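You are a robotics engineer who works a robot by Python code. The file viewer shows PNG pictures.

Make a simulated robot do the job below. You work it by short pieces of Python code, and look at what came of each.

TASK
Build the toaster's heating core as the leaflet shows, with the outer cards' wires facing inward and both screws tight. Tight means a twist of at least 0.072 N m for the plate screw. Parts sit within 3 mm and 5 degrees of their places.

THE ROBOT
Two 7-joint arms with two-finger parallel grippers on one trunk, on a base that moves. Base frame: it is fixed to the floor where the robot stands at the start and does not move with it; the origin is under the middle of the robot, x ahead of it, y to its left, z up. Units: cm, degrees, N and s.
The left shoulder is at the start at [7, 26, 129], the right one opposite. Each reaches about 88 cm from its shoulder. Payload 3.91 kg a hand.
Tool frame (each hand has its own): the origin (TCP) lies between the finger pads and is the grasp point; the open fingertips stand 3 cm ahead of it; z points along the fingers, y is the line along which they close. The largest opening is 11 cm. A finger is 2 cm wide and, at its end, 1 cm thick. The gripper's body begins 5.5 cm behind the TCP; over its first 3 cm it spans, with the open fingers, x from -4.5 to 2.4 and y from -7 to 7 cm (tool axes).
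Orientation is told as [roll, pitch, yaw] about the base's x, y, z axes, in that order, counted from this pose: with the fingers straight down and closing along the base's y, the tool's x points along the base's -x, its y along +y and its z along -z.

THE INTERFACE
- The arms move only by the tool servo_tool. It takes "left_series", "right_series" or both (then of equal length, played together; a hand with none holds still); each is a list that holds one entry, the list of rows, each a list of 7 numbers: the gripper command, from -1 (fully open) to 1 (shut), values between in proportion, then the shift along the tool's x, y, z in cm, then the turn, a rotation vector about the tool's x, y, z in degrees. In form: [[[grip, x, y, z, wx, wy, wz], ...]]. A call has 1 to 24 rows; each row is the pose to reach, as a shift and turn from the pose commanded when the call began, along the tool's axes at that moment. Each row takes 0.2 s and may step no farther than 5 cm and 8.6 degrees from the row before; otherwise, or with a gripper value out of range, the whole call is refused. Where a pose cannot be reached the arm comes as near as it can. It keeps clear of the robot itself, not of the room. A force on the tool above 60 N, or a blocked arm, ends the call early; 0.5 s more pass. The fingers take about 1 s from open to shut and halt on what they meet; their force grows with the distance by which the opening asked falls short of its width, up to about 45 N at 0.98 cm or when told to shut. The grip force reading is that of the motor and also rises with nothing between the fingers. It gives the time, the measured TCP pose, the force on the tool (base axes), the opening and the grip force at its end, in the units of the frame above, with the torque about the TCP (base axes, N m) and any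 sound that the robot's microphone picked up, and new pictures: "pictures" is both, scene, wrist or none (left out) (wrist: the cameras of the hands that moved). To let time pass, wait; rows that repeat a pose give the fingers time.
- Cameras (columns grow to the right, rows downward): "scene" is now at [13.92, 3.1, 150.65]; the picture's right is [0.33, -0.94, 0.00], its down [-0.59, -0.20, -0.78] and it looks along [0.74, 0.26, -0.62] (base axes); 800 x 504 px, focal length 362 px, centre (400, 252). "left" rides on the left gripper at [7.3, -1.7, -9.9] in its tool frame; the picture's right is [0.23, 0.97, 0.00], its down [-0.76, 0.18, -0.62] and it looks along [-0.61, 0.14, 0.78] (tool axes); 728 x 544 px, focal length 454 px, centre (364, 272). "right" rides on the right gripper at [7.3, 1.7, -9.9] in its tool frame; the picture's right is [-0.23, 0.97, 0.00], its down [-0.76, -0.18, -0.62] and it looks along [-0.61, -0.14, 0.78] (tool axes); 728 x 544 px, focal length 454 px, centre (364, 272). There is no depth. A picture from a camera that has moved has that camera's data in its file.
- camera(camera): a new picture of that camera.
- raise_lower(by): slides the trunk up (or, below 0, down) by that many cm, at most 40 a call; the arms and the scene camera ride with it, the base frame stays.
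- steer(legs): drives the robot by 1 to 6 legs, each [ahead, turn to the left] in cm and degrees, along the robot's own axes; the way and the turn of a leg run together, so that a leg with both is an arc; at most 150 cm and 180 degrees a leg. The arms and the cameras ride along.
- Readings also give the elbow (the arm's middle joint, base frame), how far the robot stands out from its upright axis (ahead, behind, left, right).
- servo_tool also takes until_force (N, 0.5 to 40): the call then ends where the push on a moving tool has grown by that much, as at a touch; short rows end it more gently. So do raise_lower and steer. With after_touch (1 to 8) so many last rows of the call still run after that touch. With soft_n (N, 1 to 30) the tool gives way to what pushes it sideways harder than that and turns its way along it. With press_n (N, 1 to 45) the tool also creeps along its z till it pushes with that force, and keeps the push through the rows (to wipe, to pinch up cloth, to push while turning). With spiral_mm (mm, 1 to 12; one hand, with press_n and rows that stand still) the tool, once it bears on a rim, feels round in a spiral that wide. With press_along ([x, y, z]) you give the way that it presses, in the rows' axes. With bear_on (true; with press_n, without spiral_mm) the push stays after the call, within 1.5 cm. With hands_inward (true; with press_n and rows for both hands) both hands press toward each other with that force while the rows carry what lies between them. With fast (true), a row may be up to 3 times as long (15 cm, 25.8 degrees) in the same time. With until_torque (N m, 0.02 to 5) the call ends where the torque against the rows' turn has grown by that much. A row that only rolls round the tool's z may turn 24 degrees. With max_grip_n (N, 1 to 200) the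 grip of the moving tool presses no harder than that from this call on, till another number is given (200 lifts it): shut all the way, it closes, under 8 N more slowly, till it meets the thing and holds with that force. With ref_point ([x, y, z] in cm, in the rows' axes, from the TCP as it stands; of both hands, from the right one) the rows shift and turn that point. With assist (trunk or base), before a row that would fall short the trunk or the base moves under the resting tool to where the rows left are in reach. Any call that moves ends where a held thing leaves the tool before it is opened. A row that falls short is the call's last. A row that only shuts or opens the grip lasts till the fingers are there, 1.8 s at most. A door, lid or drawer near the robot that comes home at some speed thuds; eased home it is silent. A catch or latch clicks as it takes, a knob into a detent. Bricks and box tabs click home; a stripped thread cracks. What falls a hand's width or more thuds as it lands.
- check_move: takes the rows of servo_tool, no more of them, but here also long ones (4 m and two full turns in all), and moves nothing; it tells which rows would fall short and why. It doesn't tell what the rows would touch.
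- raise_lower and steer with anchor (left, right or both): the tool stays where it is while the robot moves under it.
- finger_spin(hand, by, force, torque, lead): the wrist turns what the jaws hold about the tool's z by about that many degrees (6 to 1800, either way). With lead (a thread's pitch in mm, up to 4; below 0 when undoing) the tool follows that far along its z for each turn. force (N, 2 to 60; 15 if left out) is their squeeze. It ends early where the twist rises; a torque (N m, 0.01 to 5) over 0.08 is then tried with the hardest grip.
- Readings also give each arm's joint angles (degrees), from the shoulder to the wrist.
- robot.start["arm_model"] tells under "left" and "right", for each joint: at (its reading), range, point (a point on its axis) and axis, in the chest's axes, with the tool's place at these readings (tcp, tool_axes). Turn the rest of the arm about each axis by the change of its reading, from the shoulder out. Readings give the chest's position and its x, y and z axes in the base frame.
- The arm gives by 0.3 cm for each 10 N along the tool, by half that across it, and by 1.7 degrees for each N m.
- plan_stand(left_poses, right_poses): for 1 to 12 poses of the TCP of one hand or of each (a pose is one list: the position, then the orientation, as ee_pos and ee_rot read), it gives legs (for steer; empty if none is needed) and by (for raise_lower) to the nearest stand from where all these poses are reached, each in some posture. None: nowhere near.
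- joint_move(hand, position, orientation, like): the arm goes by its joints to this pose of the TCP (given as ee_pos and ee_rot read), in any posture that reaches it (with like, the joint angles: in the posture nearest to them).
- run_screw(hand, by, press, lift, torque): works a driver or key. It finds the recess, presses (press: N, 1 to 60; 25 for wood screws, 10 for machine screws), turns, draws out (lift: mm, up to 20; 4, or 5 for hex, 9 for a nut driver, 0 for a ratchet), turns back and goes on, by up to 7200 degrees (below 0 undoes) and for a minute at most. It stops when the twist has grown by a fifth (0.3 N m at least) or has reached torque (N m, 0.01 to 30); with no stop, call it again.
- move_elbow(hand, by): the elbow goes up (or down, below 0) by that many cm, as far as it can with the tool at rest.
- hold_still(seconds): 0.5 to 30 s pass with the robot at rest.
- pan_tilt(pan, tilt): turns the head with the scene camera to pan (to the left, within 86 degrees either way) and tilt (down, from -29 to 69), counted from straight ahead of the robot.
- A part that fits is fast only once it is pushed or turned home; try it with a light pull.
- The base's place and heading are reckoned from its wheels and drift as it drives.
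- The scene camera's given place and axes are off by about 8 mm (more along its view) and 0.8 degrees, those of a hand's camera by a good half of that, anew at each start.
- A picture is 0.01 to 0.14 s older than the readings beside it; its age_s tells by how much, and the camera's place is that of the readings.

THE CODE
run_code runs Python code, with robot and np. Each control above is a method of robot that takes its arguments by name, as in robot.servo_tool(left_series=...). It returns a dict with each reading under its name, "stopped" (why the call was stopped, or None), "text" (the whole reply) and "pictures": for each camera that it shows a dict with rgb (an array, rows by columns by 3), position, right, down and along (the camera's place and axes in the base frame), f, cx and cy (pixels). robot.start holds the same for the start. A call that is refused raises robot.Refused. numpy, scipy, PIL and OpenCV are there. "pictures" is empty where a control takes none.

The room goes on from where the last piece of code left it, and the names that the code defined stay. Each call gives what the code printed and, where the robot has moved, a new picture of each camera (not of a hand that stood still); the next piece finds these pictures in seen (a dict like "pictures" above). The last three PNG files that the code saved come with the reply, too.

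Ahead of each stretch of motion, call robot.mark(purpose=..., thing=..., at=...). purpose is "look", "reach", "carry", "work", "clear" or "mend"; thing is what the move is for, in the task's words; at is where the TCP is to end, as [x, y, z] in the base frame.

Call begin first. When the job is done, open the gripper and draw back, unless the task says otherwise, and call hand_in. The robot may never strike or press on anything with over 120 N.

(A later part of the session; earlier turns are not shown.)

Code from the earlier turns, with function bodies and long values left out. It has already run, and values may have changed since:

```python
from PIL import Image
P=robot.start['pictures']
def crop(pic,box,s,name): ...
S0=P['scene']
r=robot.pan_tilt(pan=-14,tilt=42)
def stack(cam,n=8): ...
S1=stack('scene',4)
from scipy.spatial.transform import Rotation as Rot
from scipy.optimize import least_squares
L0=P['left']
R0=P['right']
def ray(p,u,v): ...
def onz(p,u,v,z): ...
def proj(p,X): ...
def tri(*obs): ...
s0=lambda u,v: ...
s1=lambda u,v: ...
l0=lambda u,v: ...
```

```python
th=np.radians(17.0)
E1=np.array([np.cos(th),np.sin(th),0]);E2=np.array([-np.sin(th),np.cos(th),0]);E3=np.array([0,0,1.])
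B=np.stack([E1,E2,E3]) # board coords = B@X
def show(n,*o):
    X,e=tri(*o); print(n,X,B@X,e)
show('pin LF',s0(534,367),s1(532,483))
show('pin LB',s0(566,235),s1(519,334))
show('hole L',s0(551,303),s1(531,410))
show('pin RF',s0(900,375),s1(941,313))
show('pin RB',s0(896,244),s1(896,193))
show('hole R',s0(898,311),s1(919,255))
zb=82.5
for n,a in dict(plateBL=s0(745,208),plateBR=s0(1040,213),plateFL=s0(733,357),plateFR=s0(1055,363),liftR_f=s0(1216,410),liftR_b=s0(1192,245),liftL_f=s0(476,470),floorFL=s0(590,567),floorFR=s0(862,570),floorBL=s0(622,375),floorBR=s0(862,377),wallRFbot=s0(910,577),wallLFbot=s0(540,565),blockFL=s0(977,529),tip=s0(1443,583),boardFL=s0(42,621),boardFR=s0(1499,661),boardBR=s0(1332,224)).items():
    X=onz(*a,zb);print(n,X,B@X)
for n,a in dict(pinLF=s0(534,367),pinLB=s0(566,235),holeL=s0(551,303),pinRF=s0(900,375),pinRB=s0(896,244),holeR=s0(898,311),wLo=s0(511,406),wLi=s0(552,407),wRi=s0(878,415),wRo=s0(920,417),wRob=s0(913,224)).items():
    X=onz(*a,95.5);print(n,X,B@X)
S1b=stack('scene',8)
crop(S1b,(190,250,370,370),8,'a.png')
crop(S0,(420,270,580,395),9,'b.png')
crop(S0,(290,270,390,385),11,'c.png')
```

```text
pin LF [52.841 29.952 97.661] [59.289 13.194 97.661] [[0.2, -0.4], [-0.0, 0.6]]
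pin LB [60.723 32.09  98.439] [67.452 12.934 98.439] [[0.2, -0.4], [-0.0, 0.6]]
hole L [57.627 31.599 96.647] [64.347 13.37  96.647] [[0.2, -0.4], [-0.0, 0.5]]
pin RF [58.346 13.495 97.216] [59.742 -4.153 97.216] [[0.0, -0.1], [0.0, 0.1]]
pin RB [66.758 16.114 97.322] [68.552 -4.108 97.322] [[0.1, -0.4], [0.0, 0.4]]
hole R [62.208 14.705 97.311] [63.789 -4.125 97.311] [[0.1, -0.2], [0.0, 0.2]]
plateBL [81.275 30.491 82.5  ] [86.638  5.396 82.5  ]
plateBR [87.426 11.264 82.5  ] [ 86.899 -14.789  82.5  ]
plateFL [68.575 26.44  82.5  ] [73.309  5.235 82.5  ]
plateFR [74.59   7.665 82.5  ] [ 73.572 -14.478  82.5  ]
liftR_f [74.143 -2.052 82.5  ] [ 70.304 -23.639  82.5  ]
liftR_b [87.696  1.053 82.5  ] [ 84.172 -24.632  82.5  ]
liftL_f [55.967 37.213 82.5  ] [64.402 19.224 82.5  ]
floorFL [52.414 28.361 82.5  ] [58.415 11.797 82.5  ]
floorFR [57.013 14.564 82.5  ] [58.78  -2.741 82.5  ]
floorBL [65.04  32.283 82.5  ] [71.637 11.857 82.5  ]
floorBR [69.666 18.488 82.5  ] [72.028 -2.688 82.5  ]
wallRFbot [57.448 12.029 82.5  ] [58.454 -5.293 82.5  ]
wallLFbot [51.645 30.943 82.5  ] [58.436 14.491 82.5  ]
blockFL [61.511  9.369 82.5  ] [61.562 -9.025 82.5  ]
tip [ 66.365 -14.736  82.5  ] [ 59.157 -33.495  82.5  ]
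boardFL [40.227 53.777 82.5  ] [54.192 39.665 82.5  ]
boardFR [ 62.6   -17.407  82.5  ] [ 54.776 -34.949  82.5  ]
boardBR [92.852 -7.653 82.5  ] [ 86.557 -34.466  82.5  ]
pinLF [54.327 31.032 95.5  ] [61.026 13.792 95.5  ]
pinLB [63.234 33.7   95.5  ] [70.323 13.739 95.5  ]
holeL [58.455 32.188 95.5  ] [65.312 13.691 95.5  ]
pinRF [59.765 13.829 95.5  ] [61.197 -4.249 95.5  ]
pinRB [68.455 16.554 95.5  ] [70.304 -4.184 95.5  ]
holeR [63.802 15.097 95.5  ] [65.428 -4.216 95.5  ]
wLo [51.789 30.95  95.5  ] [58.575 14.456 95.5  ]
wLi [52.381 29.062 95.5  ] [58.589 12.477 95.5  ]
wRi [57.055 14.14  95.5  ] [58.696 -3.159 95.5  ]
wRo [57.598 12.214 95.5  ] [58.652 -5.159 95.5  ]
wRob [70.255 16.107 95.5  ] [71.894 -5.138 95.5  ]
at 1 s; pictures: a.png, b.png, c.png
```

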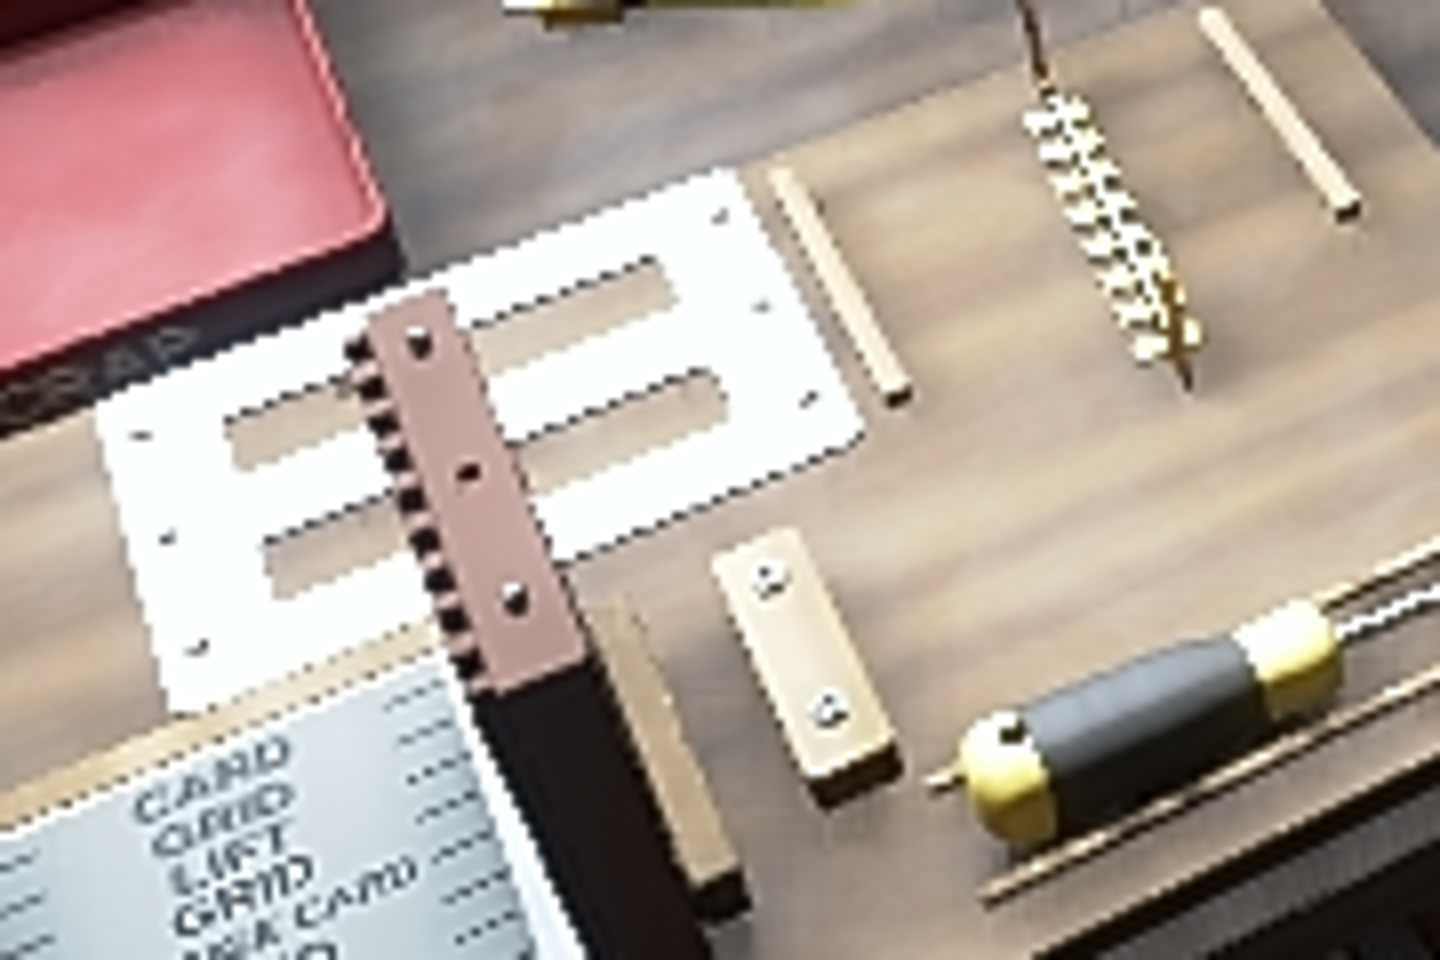

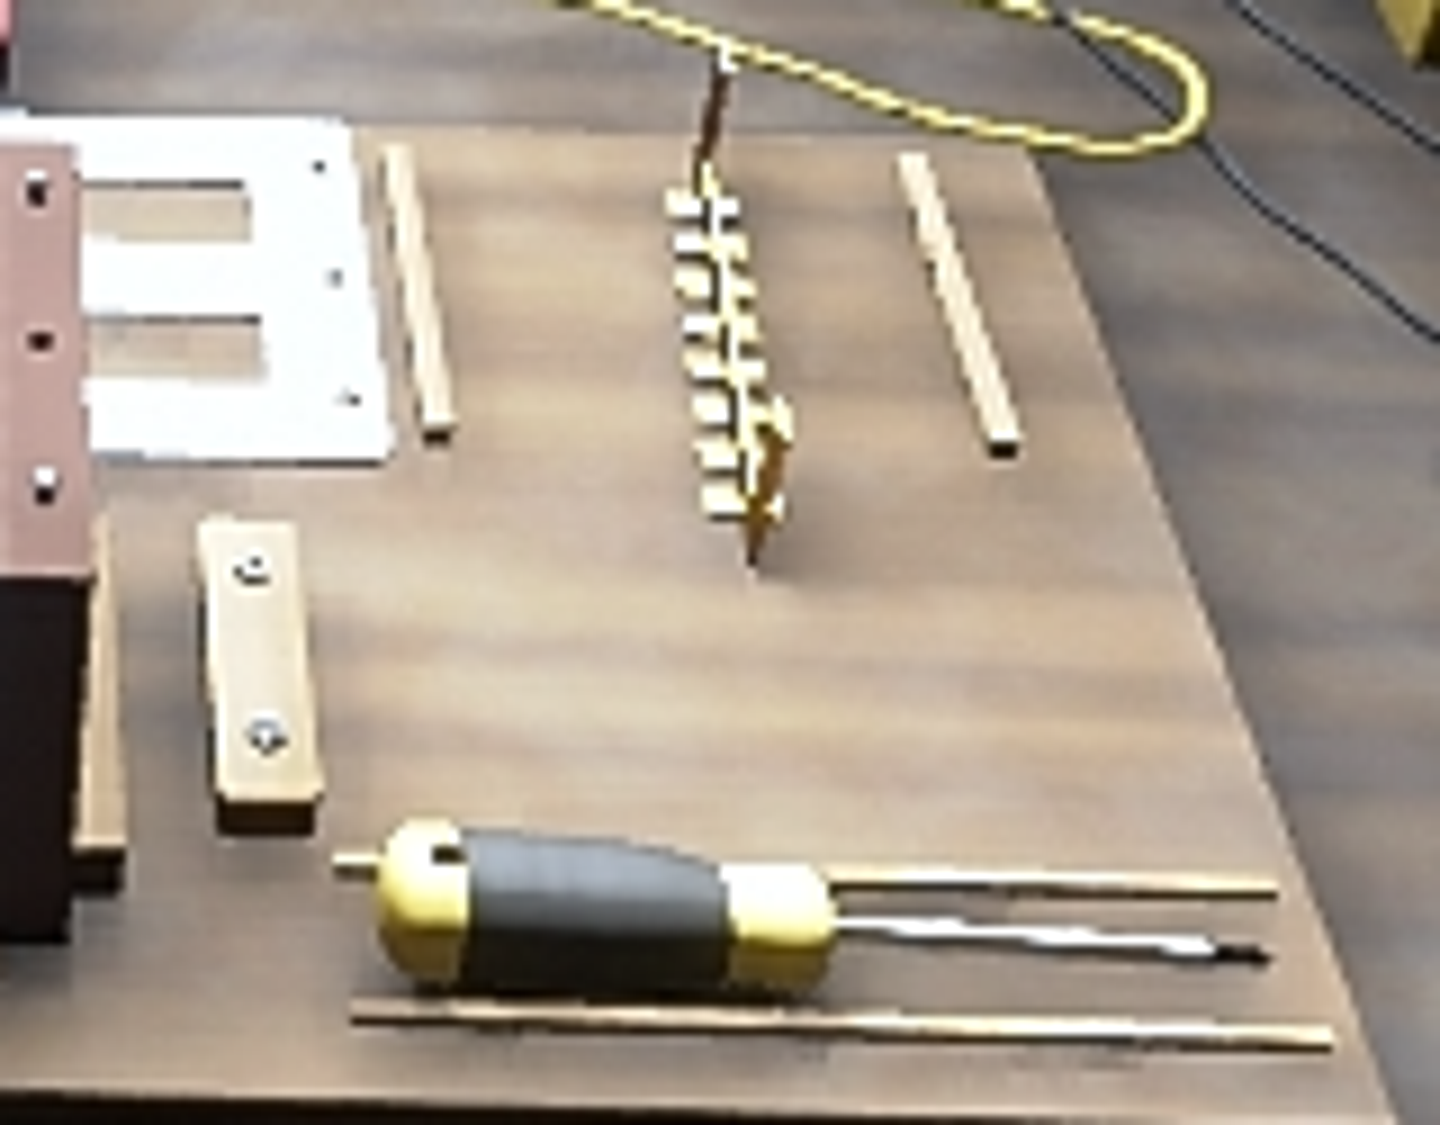

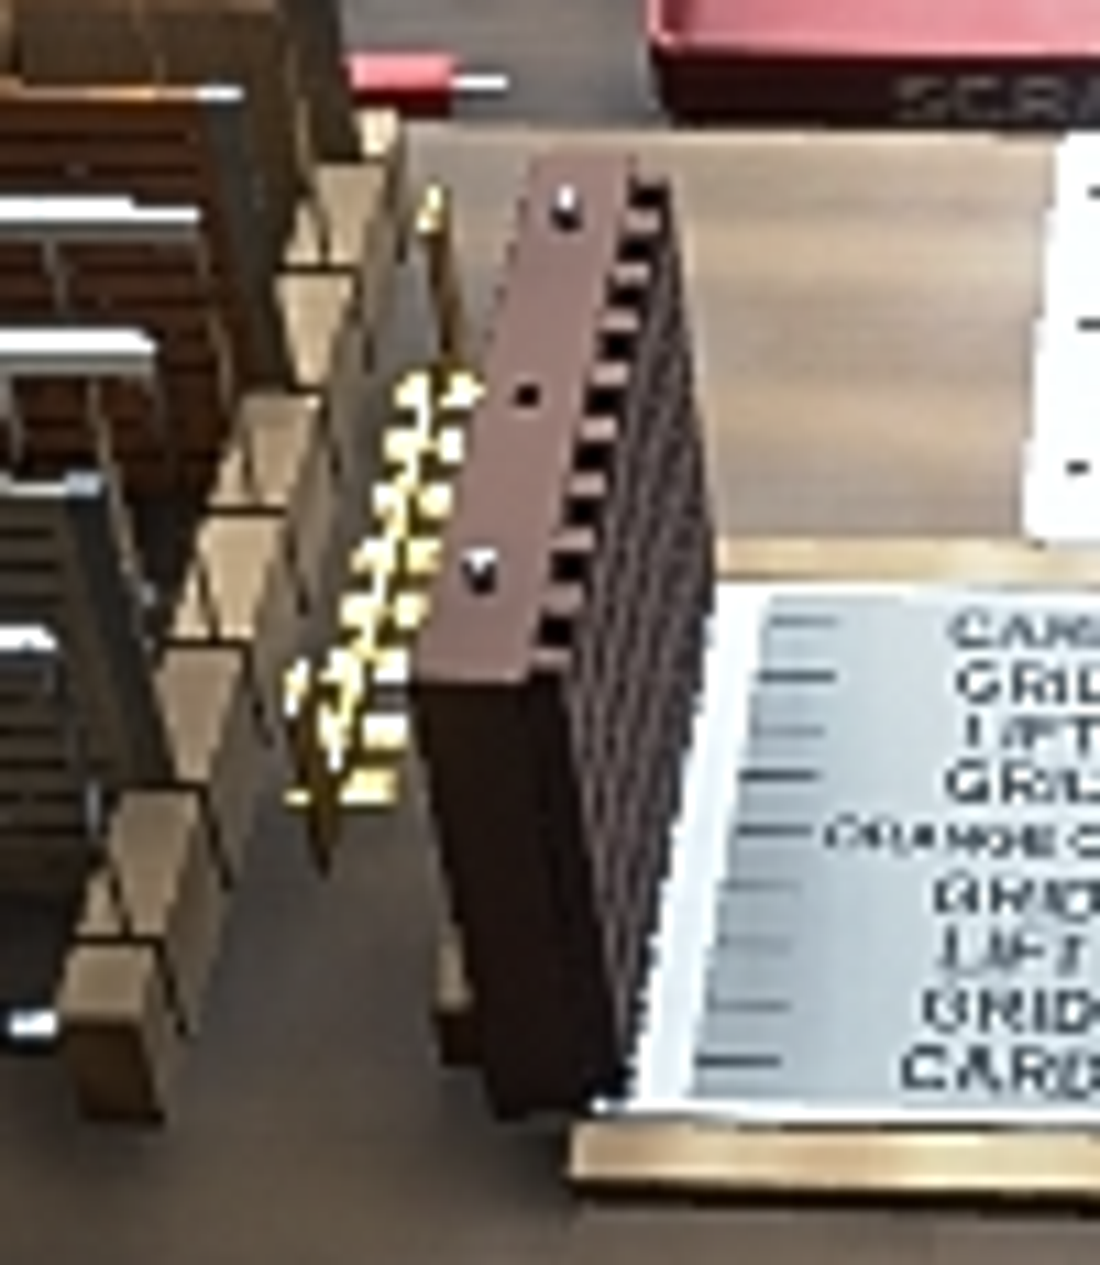

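```python
crop(S1b,(510,40,720,250),5.5,'a.png')
crop(S0,(0,100,200,310),5.5,'b.png')
def onb(p,u,v,b):
    o,d=ray(p,u,v); return B@(o+d*(b-E2@o)/(E2@d))
def ona(p,u,v,a):
    o,d=ray(p,u,v); return B@(o+d*(a-E1@o)/(E1@d))
c=lambda u,v:(S0,290+u/11,270+v/11)
b_=lambda u,v:(S0,420+u/9,270+v/9)
print('L front bottom',B@onz(*c(324,875),82.5))
for n,a in dict(fEarTopF=c(292,705),fEarTopB=c(300,665),bEarTopF=c(428,228),bEarTopB=c(436,186),webF=c(335,760),webB=c(422,380)).items(): print(n,onb(*a,19.2))
print('R front bottom',B@onz(*b_(753,572),82.5))
for n,a in dict(fEarTopF=b_(785,440),fEarTopB=b_(778,398),bEarTopF=b_(725,68),bEarTopB=b_(722,40),webF=b_(748,480),webB=b_(708,170)).items(): print(n,onb(*a,-23.7))
for n,a in dict(t1L=b_(703,505),t1R=b_(783,507),t8L=b_(668,205),t8R=b_(740,205)).items(): print(n,B@onz(*a,83.0))
print('rack',B@onz(*c(158,1117),82.5),B@onz(*c(80,1117),82.5),ona(*c(148,990),57.0),ona(*c(66,990),57.0))
for X in ([50.167,37.059,95.939],[45.787,51.456,95.72],[53.374,38.169,96.098],[63.807,41.316,95.78]): print(B@X)
for n,a in dict(g1=s0(383,391),c1=s0(398,333),g2=s0(416,286),g3=s0(433,237),o=s0(448,192),g4=s0(461,151),c2=s0(474,114)).items(): print(n,B@onz(*a,95.6))
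crop(stack('left',4),(150,120,300,340),6,'c.png')
```

```text
L front bottom [63.851 19.002 82.5  ]
fEarTopF [64.654 19.2   86.938]
fEarTopB [65.516 19.2   87.123]
bEarTopF [78.625 19.2   86.53 ]
bEarTopB [79.745 19.2   86.778]
webF [66.276 19.2   83.126]
webB [76.291 19.2   83.993]
R front bottom [ 69.985 -23.502  82.5  ]
fEarTopF [ 70.767 -23.7    86.795]
fEarTopB [ 71.95  -23.7    87.062]
bEarTopF [ 81.89  -23.7    89.497]
bEarTopB [ 82.677 -23.7    89.833]
webF [ 72.474 -23.7    83.24 ]
webB [ 81.317 -23.7    86.122]
t1L [ 71.774 -22.426  83.   ]
t1R [ 71.786 -24.538  83.   ]
t8L [ 83.048 -23.365  83.   ]
t8R [ 83.127 -25.472  83.   ]
rack [58.118 21.031 82.5  ] [58.061 22.548 82.5  ] [57.    19.98  88.292] [57.    21.511 88.21 ]
[58.81  20.772 95.939]
[58.831 35.821 95.72 ]
[62.201 20.896 96.098]
[73.099 20.855 95.78 ]
g1 [59.171 20.802 95.6  ]
c1 [62.89  21.026 95.6  ]
g2 [66.15  20.917 95.6  ]
g3 [69.797 20.89  95.6  ]
o [73.396 20.898 95.6  ]
g4 [76.907 20.945 95.6  ]
c2 [80.289 20.914 95.6  ]
at 1 s; pictures: a.png, b.png, c.png
```

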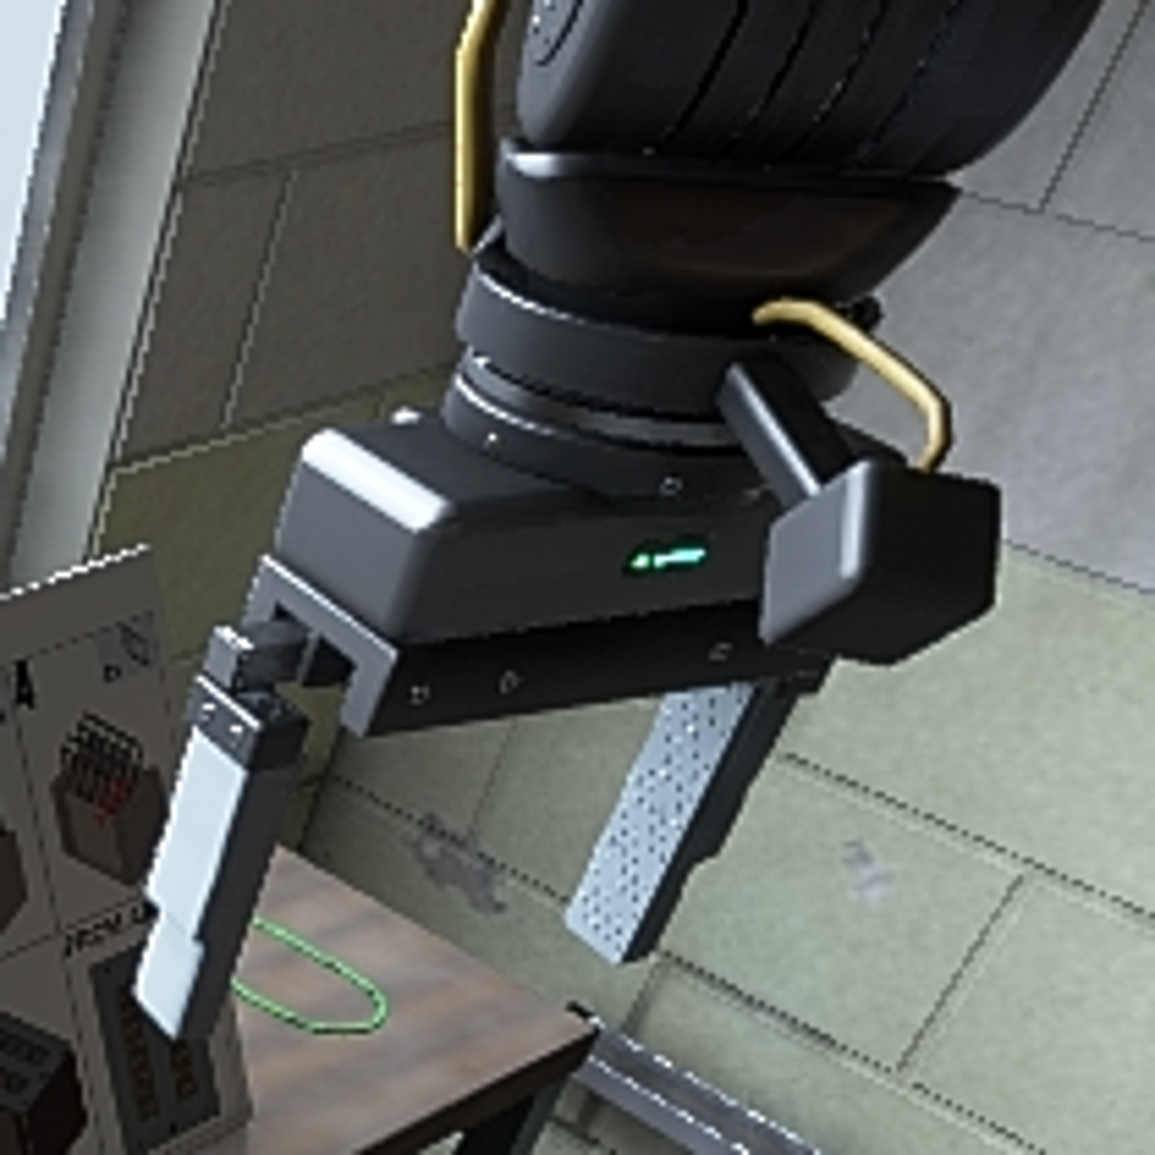

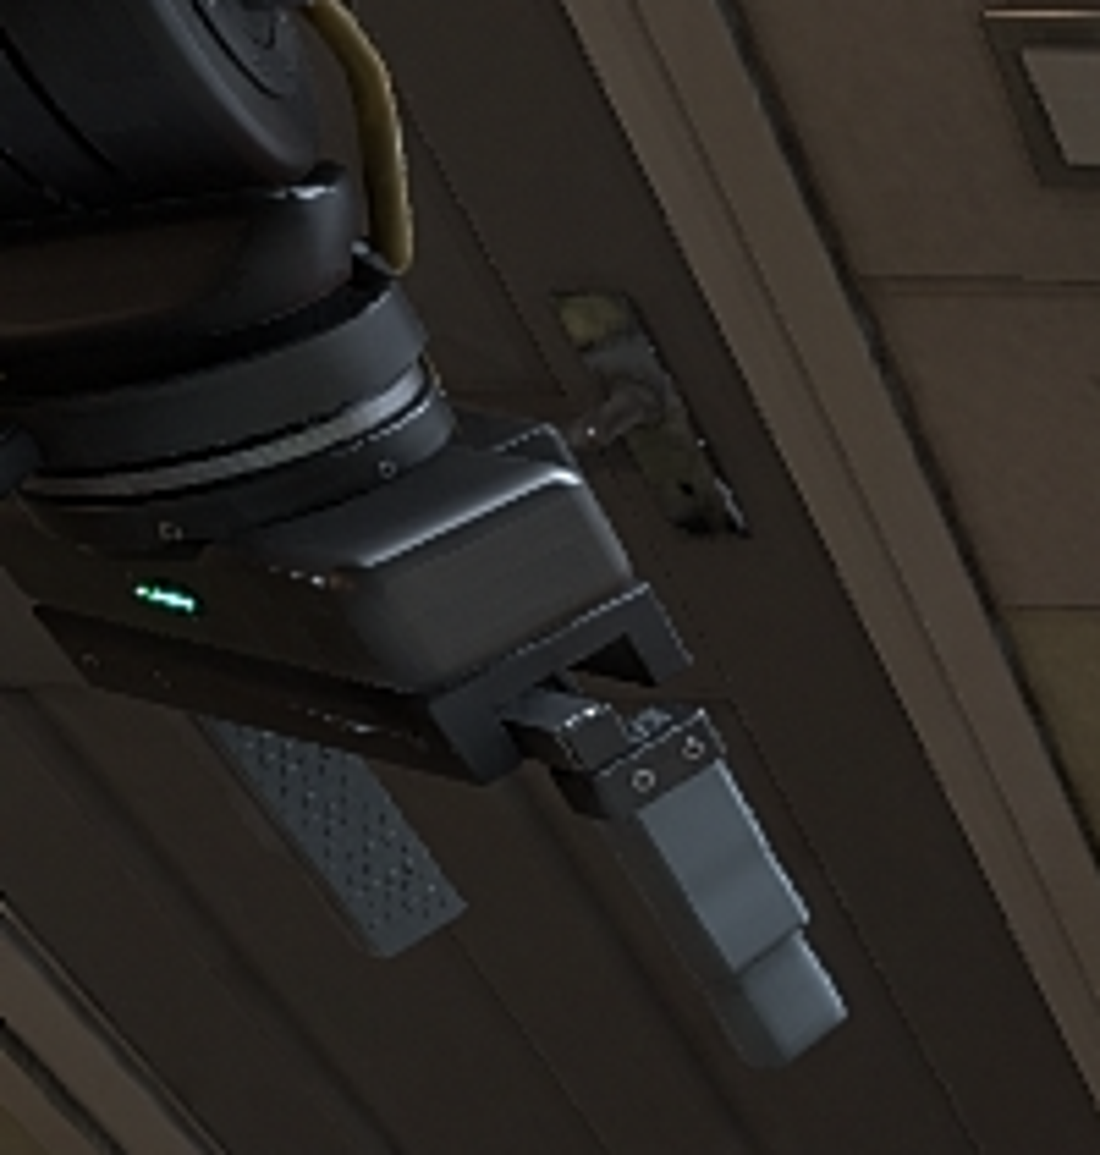

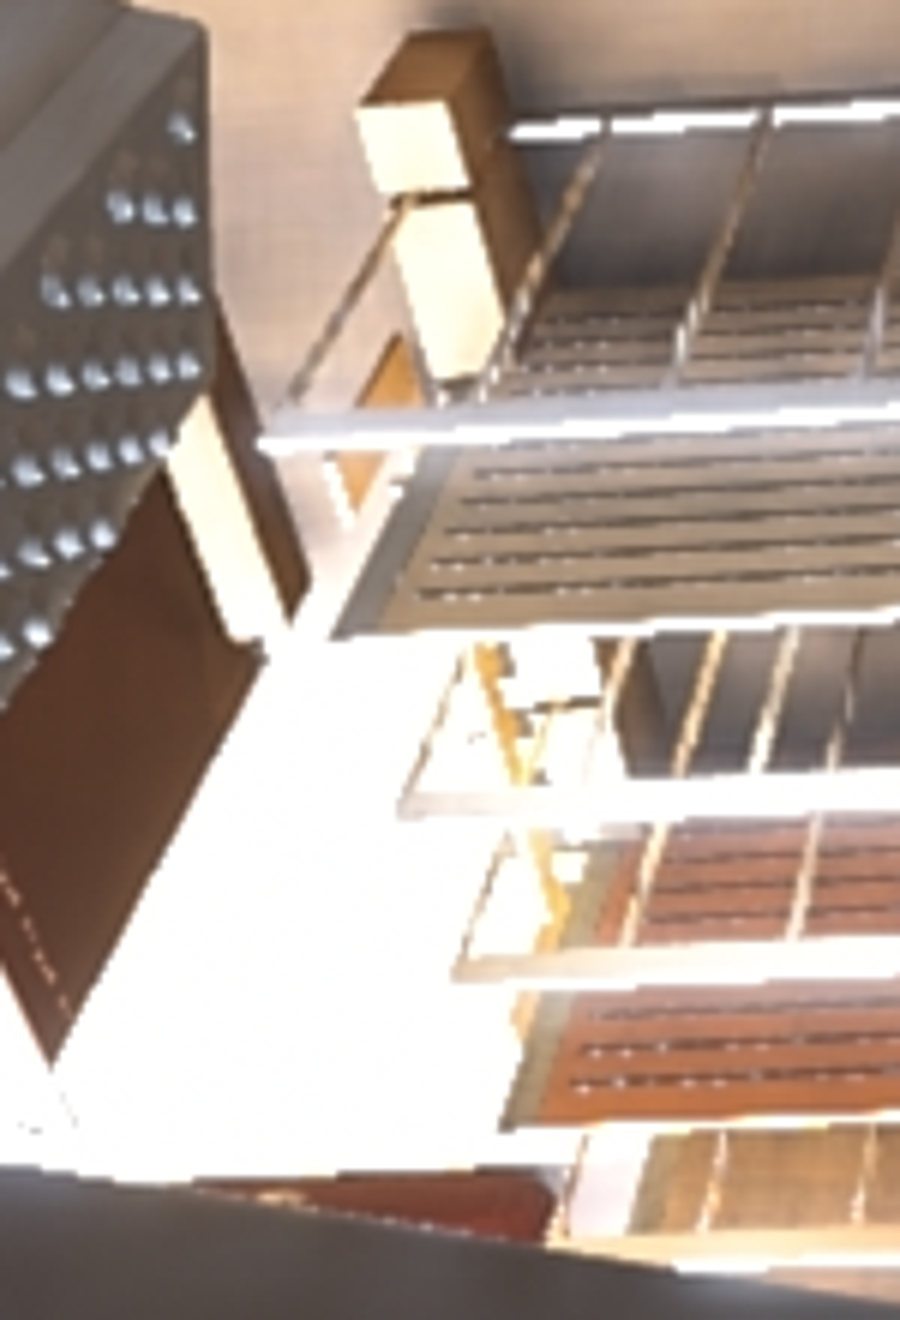

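```python
RT0=np.diag([-1.,1,-1])
def rpy2R(r): return Rot.from_euler('xyz',r,degrees=True).as_matrix()@RT0
def R2rpy(R): return Rot.from_matrix(R@RT0).as_euler('xyz',degrees=True)
def rv(ax,deg): return Rot.from_rotvec(np.array(ax,float)/np.linalg.norm(ax)*np.radians(deg)).as_matrix()
AM=robot.start['arm_model']
def fk(h,q,full=False):
    m=AM[h];R=np.eye(3);t=np.zeros(3);pts=[]
    for i in range(7):
        p=np.array(m['point'][i]);Ri=rv(m['axis'][i],q[i]-m['at'][i])
        pts.append(R@p+t)
        t=t+R@(p-Ri@p);R=R@Ri
    T=R@np.array(m['tcp'])+t; Rt=R@np.array(m['tool_axes']).T
    return (T,Rt,pts) if full else (T,Rt)
def ik(h,p,R,q0,w=0.003):
    rg=np.array(AM[h]['range'])
    def f(q):
        T,Rt=fk(h,q);return np.r_[T-p,Rot.from_matrix(Rt@R.T).as_rotvec()*30,w*(q-q0)]
    s=least_squares(f,np.clip(q0,rg[:,0]+3.1,rg[:,1]-3.1),bounds=(rg[:,0]+3,rg[:,1]-3));return s.x,np.linalg.norm(s.fun[:6])
# orientation in board axes: yaw (0: closing along b, camera on the robot side), tilt about tool y (raises the camera)
def Rb(yaw,tilt=0,roll=0): return rv([0,0,1],yaw)@RT0@rv([0,1,0],tilt)@rv([1,0,0],roll)
print(Rb(-90,10))
LP={'ear':([78.6,19,87.7],Rb(-90,12)),'earUp':([78.6,17,103],Rb(-90,12)),'set':([66,-15,87.7],Rb(0,12)),'c2':([80.3,28.3,97],Rb(-90)),'c2up':([80.3,28.3,112],Rb(-90)),'g1':([59,28.3,97],Rb(-90)),'g1up':([59,28.3,112],Rb(-90)),'fF':([59.5,4.7,112],Rb(-90)),'fB':([71,4.7,97],Rb(-90))}
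RP={'lift':([77.5,-24,86],Rb(0,8)),'liftin':([68,4.7,86],Rb(90,8)),'liftup':([62,4.7,102],Rb(90,8)),'plate':([80,-4.6,85.7],Rb(90)),'screw':([64,-10,88],Rb(90)),'sL':([65.3,13.5,99],Rb(90)),'sLdrv':([65.3,13.5,114],Rb(90)),'drv':([59,-19,85],Rb(90))}
for st in ([16,-1,129],[16,-1,120],[19,-1,124]):
    print(st)
    for h,PP in (('left',LP),('right',RP)):
        q0=np.array(AM[h]['at'])
        for n,(p,R) in PP.items():
            q,e=ik(h,np.array(p)-st,R,q0); T,Rt,pts=fk(h,q,True); print(' ',h,n,q.round(0),round(e,2),'elbow z',round(pts[3][2]+st[2])); q0=q
```

```text
[[-0.     1.    -0.   ]
 [ 0.985  0.     0.174]
 [ 0.174  0.    -0.985]]
[16, -1, 129]
  left ear [-63. 144.  35. 109. -39.   1.  66.] 21.65 elbow z 141
  left earUp [-63. 144.  55. 107. -59.   8.  68.] 16.11 elbow z 142
  left set [-63. 144.  46. 126. -27.   7. 169.] 38.49 elbow z 142
  left c2 [-63. 144.  36.  97. -40.  14.  59.] 10.91 elbow z 141
  left c2up [-63. 144.  59.  87. -68.  20.  51.] 6.55 elbow z 142
  left g1 [-63. 144.  34. 125. -44.  -2.  77.] 1.83 elbow z 141
  left g1up [-44. 144.  41. 128. -55.  18.  81.] 0.0 elbow z 150
  left fF [-63. 144.  77. 131. -62.  15.  99.] 13.04 elbow z 143
  left fB [-63. 144.  50. 120. -41.   5.  80.] 20.05 elbow z 142
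  right lift [  87.    8. -137.   52.  -53.   30.  142.] 0.0 elbow z 125
  right liftin [  74.  -20. -102.   41.  -81.   -8.   63.] 0.47 elbow z 119
  right liftup [ 100.  -15. -106.   81.  -81.   13.   95.] 0.0 elbow z 134
  right plate [  79.  -18. -144.   25.  -52.   38.   62.] 0.04 elbow z 120
  right screw [  95.    4. -132.   97.  -48.    1.   91.] 0.0 elbow z 130
  right sL [ 89. -20. -97.  61. -81.   3.  81.] 1.92 elbow z 128
  right sLdrv [ 112.  -20. -100.   65.  -80.   25.   86.] 1.86 elbow z 141
  right drv [  83.   23. -120.  108.  -60.  -15.   83.] 0.0 elbow z 123
[16, -1, 120]
  left ear [-63. 144.  45. 107. -50.   5.  67.] 17.2 elbow z 133
  left earUp [-63. 144.  67. 104. -72.  12.  66.] 14.34 elbow z 134
  left set [-63. 144.  54. 124. -33.  12. 169.] 34.96 elbow z 133
  left c2 [-63. 144.  49.  91. -56.  19.  55.] 7.59 elbow z 133
  left c2up [-61. 144.  70.  83. -81.  22.  46.] 6.95 elbow z 135
  left g1 [-63. 138.  58. 127. -68.   8.  80.] 0.0 elbow z 132
  left g1up [-44. 138.  64. 123. -77.  31.  77.] 0.0 elbow z 141
  left fF [-61. 144.  90. 128. -71.  25. 100.] 12.5 elbow z 136
  left fB [-63. 144.  62. 118. -52.  10.  83.] 16.96 elbow z 133
  right lift [  97.   12. -132.   63.  -61.   30.  143.] 0.0 elbow z 123
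  right liftin [  93.  -20. -119.   60.  -73.   16.   81.] 0.01 elbow z 121
  right liftup [ 112.  -14. -105.   83.  -81.   25.   95.] 0.0 elbow z 133
  right plate [  94.  -12. -135.   45.  -57.   33.   66.] 0.0 elbow z 120
  right screw [ 105.    7. -125.  104.  -54.    6.   95.] 0.0 elbow z 128
  right sL [103. -20. -99.  65. -81.  16.  86.] 1.76 elbow z 127
  right sLdrv [ 128.  -20. -110.   67.  -69.   45.   91.] 2.43 elbow z 141
  right drv [ 102.   20. -130.  119.  -53.   -6.   93.] 0.0 elbow z 126
[19, -1, 124]
  left ear [-63. 144.  41. 111. -46.   2.  68.] 17.73 elbow z 136
  left earUp [-63. 144.  63. 108. -68.  10.  70.] 13.57 elbow z 137
  left set [-63. 144.  49. 127. -29.   9. 169.] 35.95 elbow z 137
  left c2 [-63. 144.  43.  97. -50.  16.  59.] 7.02 elbow z 136
  left c2up [-63. 144.  69.  87. -81.  21.  50.] 4.52 elbow z 138
  left g1 [-63. 140.  47. 132. -58.  -0.  84.] 0.0 elbow z 136
  left g1up [-41. 138.  53. 133. -66.  25.  85.] 0.0 elbow z 145
  left fF [-63. 144.  87. 133. -68.  22. 104.] 12.16 elbow z 139
  left fB [-63. 144.  58. 122. -48.   7.  85.] 17.27 elbow z 137
  right lift [  94.   16. -129.   70.  -59.   22.  147.] 0.0 elbow z 124
  right liftin [  91.  -20. -122.   67.  -68.   13.   88.] 0.01 elbow z 123
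  right liftup [ 109.  -14. -105.   91.  -78.   20.  103.] 0.0 elbow z 135
  right plate [  91.   -9. -131.   54.  -55.   24.   70.] 0.0 elbow z 123
  right screw [  99.    7. -125.  107.  -55.   -1.   97.] 0.0 elbow z 128
  right sL [ 97. -20. -98.  70. -81.  10.  91.] 1.25 elbow z 128
  right sLdrv [ 121.  -20. -101.   71.  -77.   34.   92.] 1.33 elbow z 141
  right drv [  92.   22. -123.  120.  -61.  -14.   94.] 0.0 elbow z 123
at 1 s; pictures: none, as the robot has not moved
```

```python
rng=np.random.default_rng(0)
def sols(h,p,R,n=25):
    rg=np.array(AM[h]['range']);out=[]
    for i in range(n):
        q,e=ik(h,p,R,rng.uniform(rg[:,0],rg[:,1]),w=1e-4)
        if e<0.05:
            m=np.min(np.minimum(q-rg[:,0],rg[:,1]-q)); out.append((m,q,fk(h,q,True)[2][3]))
    out.sort(key=lambda x:-x[0]);return out
st=np.array([17,-1,124])
for n in ('ear','g1','fF'):
    p,R=LP[n]
    for m,q,el in sols('left',np.array(p)-st,R)[:6]: print(n,round(m),q.round(0),(el+st).round(0))
def toBase(p,R): return list(B.T@np.array(p,float))+list(R2rpy(B.T@R))
print(robot.plan_stand(left_poses=[toBase(*v) for v in LP.values()],right_poses=[toBase(*v) for v in RP.values()])['text'])
```

```text
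ear 3 [  87.    9. -109.   58.  -81.   -1.   50.] [ 62.  28. 121.]
ear 3 [  87.    9. -109.   58.  -81.   -1.   50.] [ 62.  28. 121.]
ear 3 [  99.    2. -144.   69.  -53.   22.   70.] [ 62.  24. 128.]
g1 13 [ 117.   39. -134.  128.  -57.    2.   81.] [ 52.  47. 136.]
g1 12 [ 106.   45. -115.  128.  -72.    1.   81.] [ 52.  50. 131.]
g1 4 [-60. 143.  41. 128. -53.   2.  82.] [ 52.  46. 138.]
g1 3 [-63. 141.  46. 128. -57.   2.  81.] [ 52.  47. 136.]
g1 3 [  98.   46. -103.  127.  -81.    0.   80.] [ 52.  50. 127.]
g1 3 [-59. 144.  40. 128. -51.   2.  82.] [ 53.  46. 138.]
fF 27 [ 130.    7. -113.  116.  -57.   29.  108.] [ 54.  27. 147.]
fF 19 [ 125.    9. -107.  115.  -65.   27.  107.] [ 55.  28. 145.]
fF 9 [120.  10. -98. 114. -75.  25. 105.] [ 57.  29. 142.]
fF 3 [ 149.   -7. -144.  117.  -15.   33.  117.] [ 45.  18. 155.]
fF 3 [116.  10. -93. 114. -81.  24. 105.] [ 58.  29. 140.]
fF 3 [116.  10. -93. 114. -81.  24. 105.] [ 58.  29. 140.]
legs: None
by: None
at 1 s; pictures: scene
```

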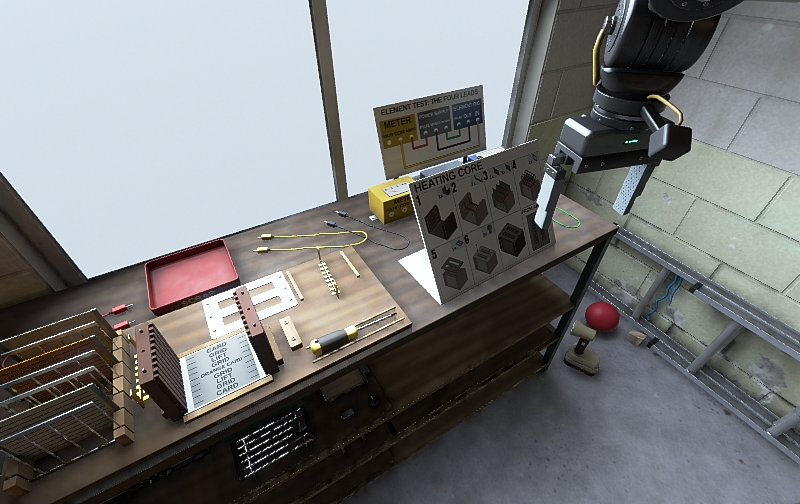

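```python
from scipy.optimize import minimize
QN=np.array([110,10,-120,90,-55,20,80.])
def ikm(h,p,R,q0=QN):
    rg=np.array(AM[h]['range']);mid=rg.mean(1);half=(rg[:,1]-rg[:,0])/2
    def f(q):
        T,Rt=fk(h,q);m=np.minimum(q-rg[:,0],rg[:,1]-q)
        return np.r_[T-p,Rot.from_matrix(Rt@R.T).as_rotvec()*30,0.1*np.exp(-m/15)]
    s=least_squares(f,q0,max_nfev=60);q=s.x
    return q,np.linalg.norm(s.fun[:6]),np.min(np.minimum(q-rg[:,0],rg[:,1]-q))
LP['set2']=([80,12.7,86],Rb(-90,8)); LP['liftin']=([62,4.7,86],Rb(-90,8)); LP['sL']=([65.3,13.5,99],Rb(-90)); LP['sR']=([65.3,-4.2,99],Rb(-90))
for st in ([17,-1,122],[19,2,122],[19,2,115],[21,2,120],[19,6,118]):
    print(st)
    for h,PP in (('left',LP),('right',RP)):
        print(' ',h,{n:(round(m) if e<0.1 else 'X%.1f'%e) for n,(p,R) in PP.items() for q,e,m in [ikm(h,np.array(p)-st,R)]})
```

```text
[17, -1, 122]
  left {'ear': 16, 'earUp': 14, 'set': -9, 'c2': 19, 'c2up': 12, 'g1': 15, 'g1up': 17, 'fF': 29, 'fB': 24, 'set2': 17, 'liftin': 20, 'sL': 25, 'sR': 15}
  right {'lift': 19, 'liftin': 3, 'liftup': 7, 'plate': 12, 'screw': 25, 'sL': -2, 'sLdrv': -3, 'drv': 24}
[19, 2, 122]
  left {'ear': 17, 'earUp': 15, 'set': -14, 'c2': 20, 'c2up': 14, 'g1': 11, 'g1up': 12, 'fF': 27, 'fB': 22, 'set2': 18, 'liftin': 16, 'sL': 26, 'sR': 12}
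  right {'lift': 20, 'liftin': 8, 'liftup': 11, 'plate': 20, 'screw': 25, 'sL': 4, 'sLdrv': 4, 'drv': 20}
[19, 2, 115]
  left {'ear': 16, 'earUp': 13, 'set': -12, 'c2': 18, 'c2up': 9, 'g1': 9, 'g1up': 17, 'fF': 28, 'fB': 23, 'set2': 18, 'liftin': 17, 'sL': 27, 'sR': 12}
  right {'lift': 18, 'liftin': 9, 'liftup': 12, 'plate': 21, 'screw': 26, 'sL': 4, 'sLdrv': 3, 'drv': 14}
[21, 2, 120]
  left {'ear': 18, 'earUp': 16, 'set': -10, 'c2': 20, 'c2up': 14, 'g1': 6, 'g1up': 9, 'fF': 26, 'fB': 23, 'set2': 19, 'liftin': 16, 'sL': 25, 'sR': 12}
  right {'lift': 19, 'liftin': 9, 'liftup': 11, 'plate': 23, 'screw': 25, 'sL': 5, 'sLdrv': 5, 'drv': 14}
[19, 6, 118]
  left {'ear': 16, 'earUp': 14, 'set': -21, 'c2': 20, 'c2up': 13, 'g1': 10, 'g1up': 15, 'fF': 22, 'fB': 17, 'set2': 15, 'liftin': 11, 'sL': 27, 'sR': 6}
  right {'lift': 18, 'liftin': 14, 'liftup': 17, 'plate': 22, 'screw': 24, 'sL': 10, 'sLdrv': 10, 'drv': 16}
at 1 s; pictures: none, as the robot has not moved
```

```python
def margins(a,b,z,hd):
    Rz=rv([0,0,1],-hd)
    for h,PP in (('left',LP),('right',RP)):
        print(' ',h,{n:(round(m) if e<0.1 else 'X%.1f'%e) for n,(p,R) in PP.items() if n!='set' for q,e,m in [ikm(h,Rz@(np.array(p)-[a,b,z]),Rz@R)]})
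for s in ((18,-1.4,120,8),(17,-1,118,9),(19,-1,120,10),(16,-1.4,118,7)): print(s);margins(*s)
robot.mark(purpose="look",thing="bench and the room before the base",at=[45.39,-35.76,124.04])
r=robot.pan_tilt(pan=0,tilt=57)
S2=stack('scene',4)
```

```text
(18, -1.4, 120, 8)
  left {'ear': 15, 'earUp': 13, 'c2': 18, 'c2up': 8, 'g1': 21, 'g1up': 20, 'fF': 23, 'fB': 16, 'set2': 9, 'liftin': 12, 'sL': 26, 'sR': 7}
  right {'lift': 19, 'liftin': 13, 'liftup': 15, 'plate': 23, 'screw': 24, 'sL': 8, 'sLdrv': 8, 'drv': 14}
(17, -1, 118, 9)
  left {'ear': 14, 'earUp': 9, 'c2': 16, 'c2up': -1, 'g1': 22, 'g1up': 20, 'fF': 21, 'fB': 14, 'set2': 3, 'liftin': 11, 'sL': 26, 'sR': 5}
  right {'lift': 18, 'liftin': 15, 'liftup': 17, 'plate': 22, 'screw': 24, 'sL': 10, 'sLdrv': 8, 'drv': 13}
(19, -1, 120, 10)
  left {'ear': 15, 'earUp': 12, 'c2': 19, 'c2up': 9, 'g1': 20, 'g1up': 22, 'fF': 21, 'fB': 14, 'set2': 6, 'liftin': 10, 'sL': 27, 'sR': 5}
  right {'lift': 19, 'liftin': 16, 'liftup': 17, 'plate': 23, 'screw': 23, 'sL': 11, 'sLdrv': 11, 'drv': 10}
(16, -1.4, 118, 7)
  left {'ear': 14, 'earUp': 9, 'c2': 16, 'c2up': -3, 'g1': 21, 'g1up': 19, 'fF': 23, 'fB': 16, 'set2': 6, 'liftin': 13, 'sL': 26, 'sR': 8}
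  right {'lift': 18, 'liftin': 12, 'liftup': 14, 'plate': 21, 'screw': 25, 'sL': 6, 'sLdrv': 4, 'drv': 17}
at 3 s; pictures: scene
```

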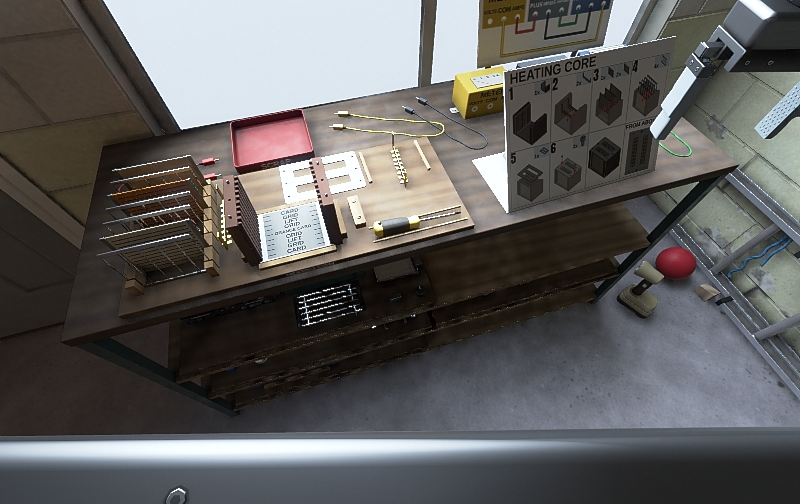

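```python
crop(S2,(495,30,685,220),6.5,'a.png')
robot.mark(purpose="reach",thing="right lift",at=list(B.T@np.array([69.2,-30,124.0])))
r=robot.steer(legs=[[19.0,25.3]])
print(r['text'])
ST=r
def snap(cam,n=4):
    rs=[robot.camera(camera=cam) for i in range(n)]
    p=dict(rs[-1]['pictures'][cam]); p['rgb']=np.clip(np.mean([q['pictures'][cam]['rgb'].astype(float) for q in rs],0)+.5,0,255).astype(np.uint8); p['cam']=cam
    p['rd']={k:v for k,v in rs[-1].items() if k!='pictures'}
    return p
S3=snap('scene');R1=snap('right');L1=snap('left')
print(R1['rd'].keys())
```

```text
time_s: 4.4
left_ee_pos: [28.03, 62.9, 122.48]
left_ee_rot: [0.1, -0.1, 25.0]
left_contact_force: [-0.6, 0.0, 0.6]
left_ft_torque: [0.04, -0.01, -0.03]
left_width: 10.98
left_grip_force: 0.2
left_joint angles: [-1.2, 127.7, 7.1, 123.5, -70.8, 33.6, 132.1]
left_elbow: [4.08, 59.08, 152.23]
right_ee_pos: [73.88, -9.49, 124.17]
right_ee_rot: [0.1, -0.1, 25.0]
right_contact_force: [-0.5, -0.9, 0.5]
right_ft_torque: [0.04, -0.01, 0.02]
right_width: 10.99
right_grip_force: 0.1
right_joint angles: [140.9, 45.4, -122.8, 112.2, -83.7, 33.4, 148.4]
right_elbow: [63.35, -31.59, 149.96]
trunk travel left (down, up): [-80.0, 14.0]
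robot x, y, heading: [17.82, 3.91, 24.9]
stands out: [50.3, 28.4, 63.9, 59.3]
chest position: [17.74, 3.64, 129.01]
chest axes: [[0.9063, 0.4226, 0.0022], [-0.4226, 0.9063, 0.0013], [-0.0015, -0.0021, 1.0]]
head pan, tilt: [-0.1, 57.0]
dict_keys(['stopped', 'text', 'taken'])
at 4 s; pictures: scene, right, left, a.png
```

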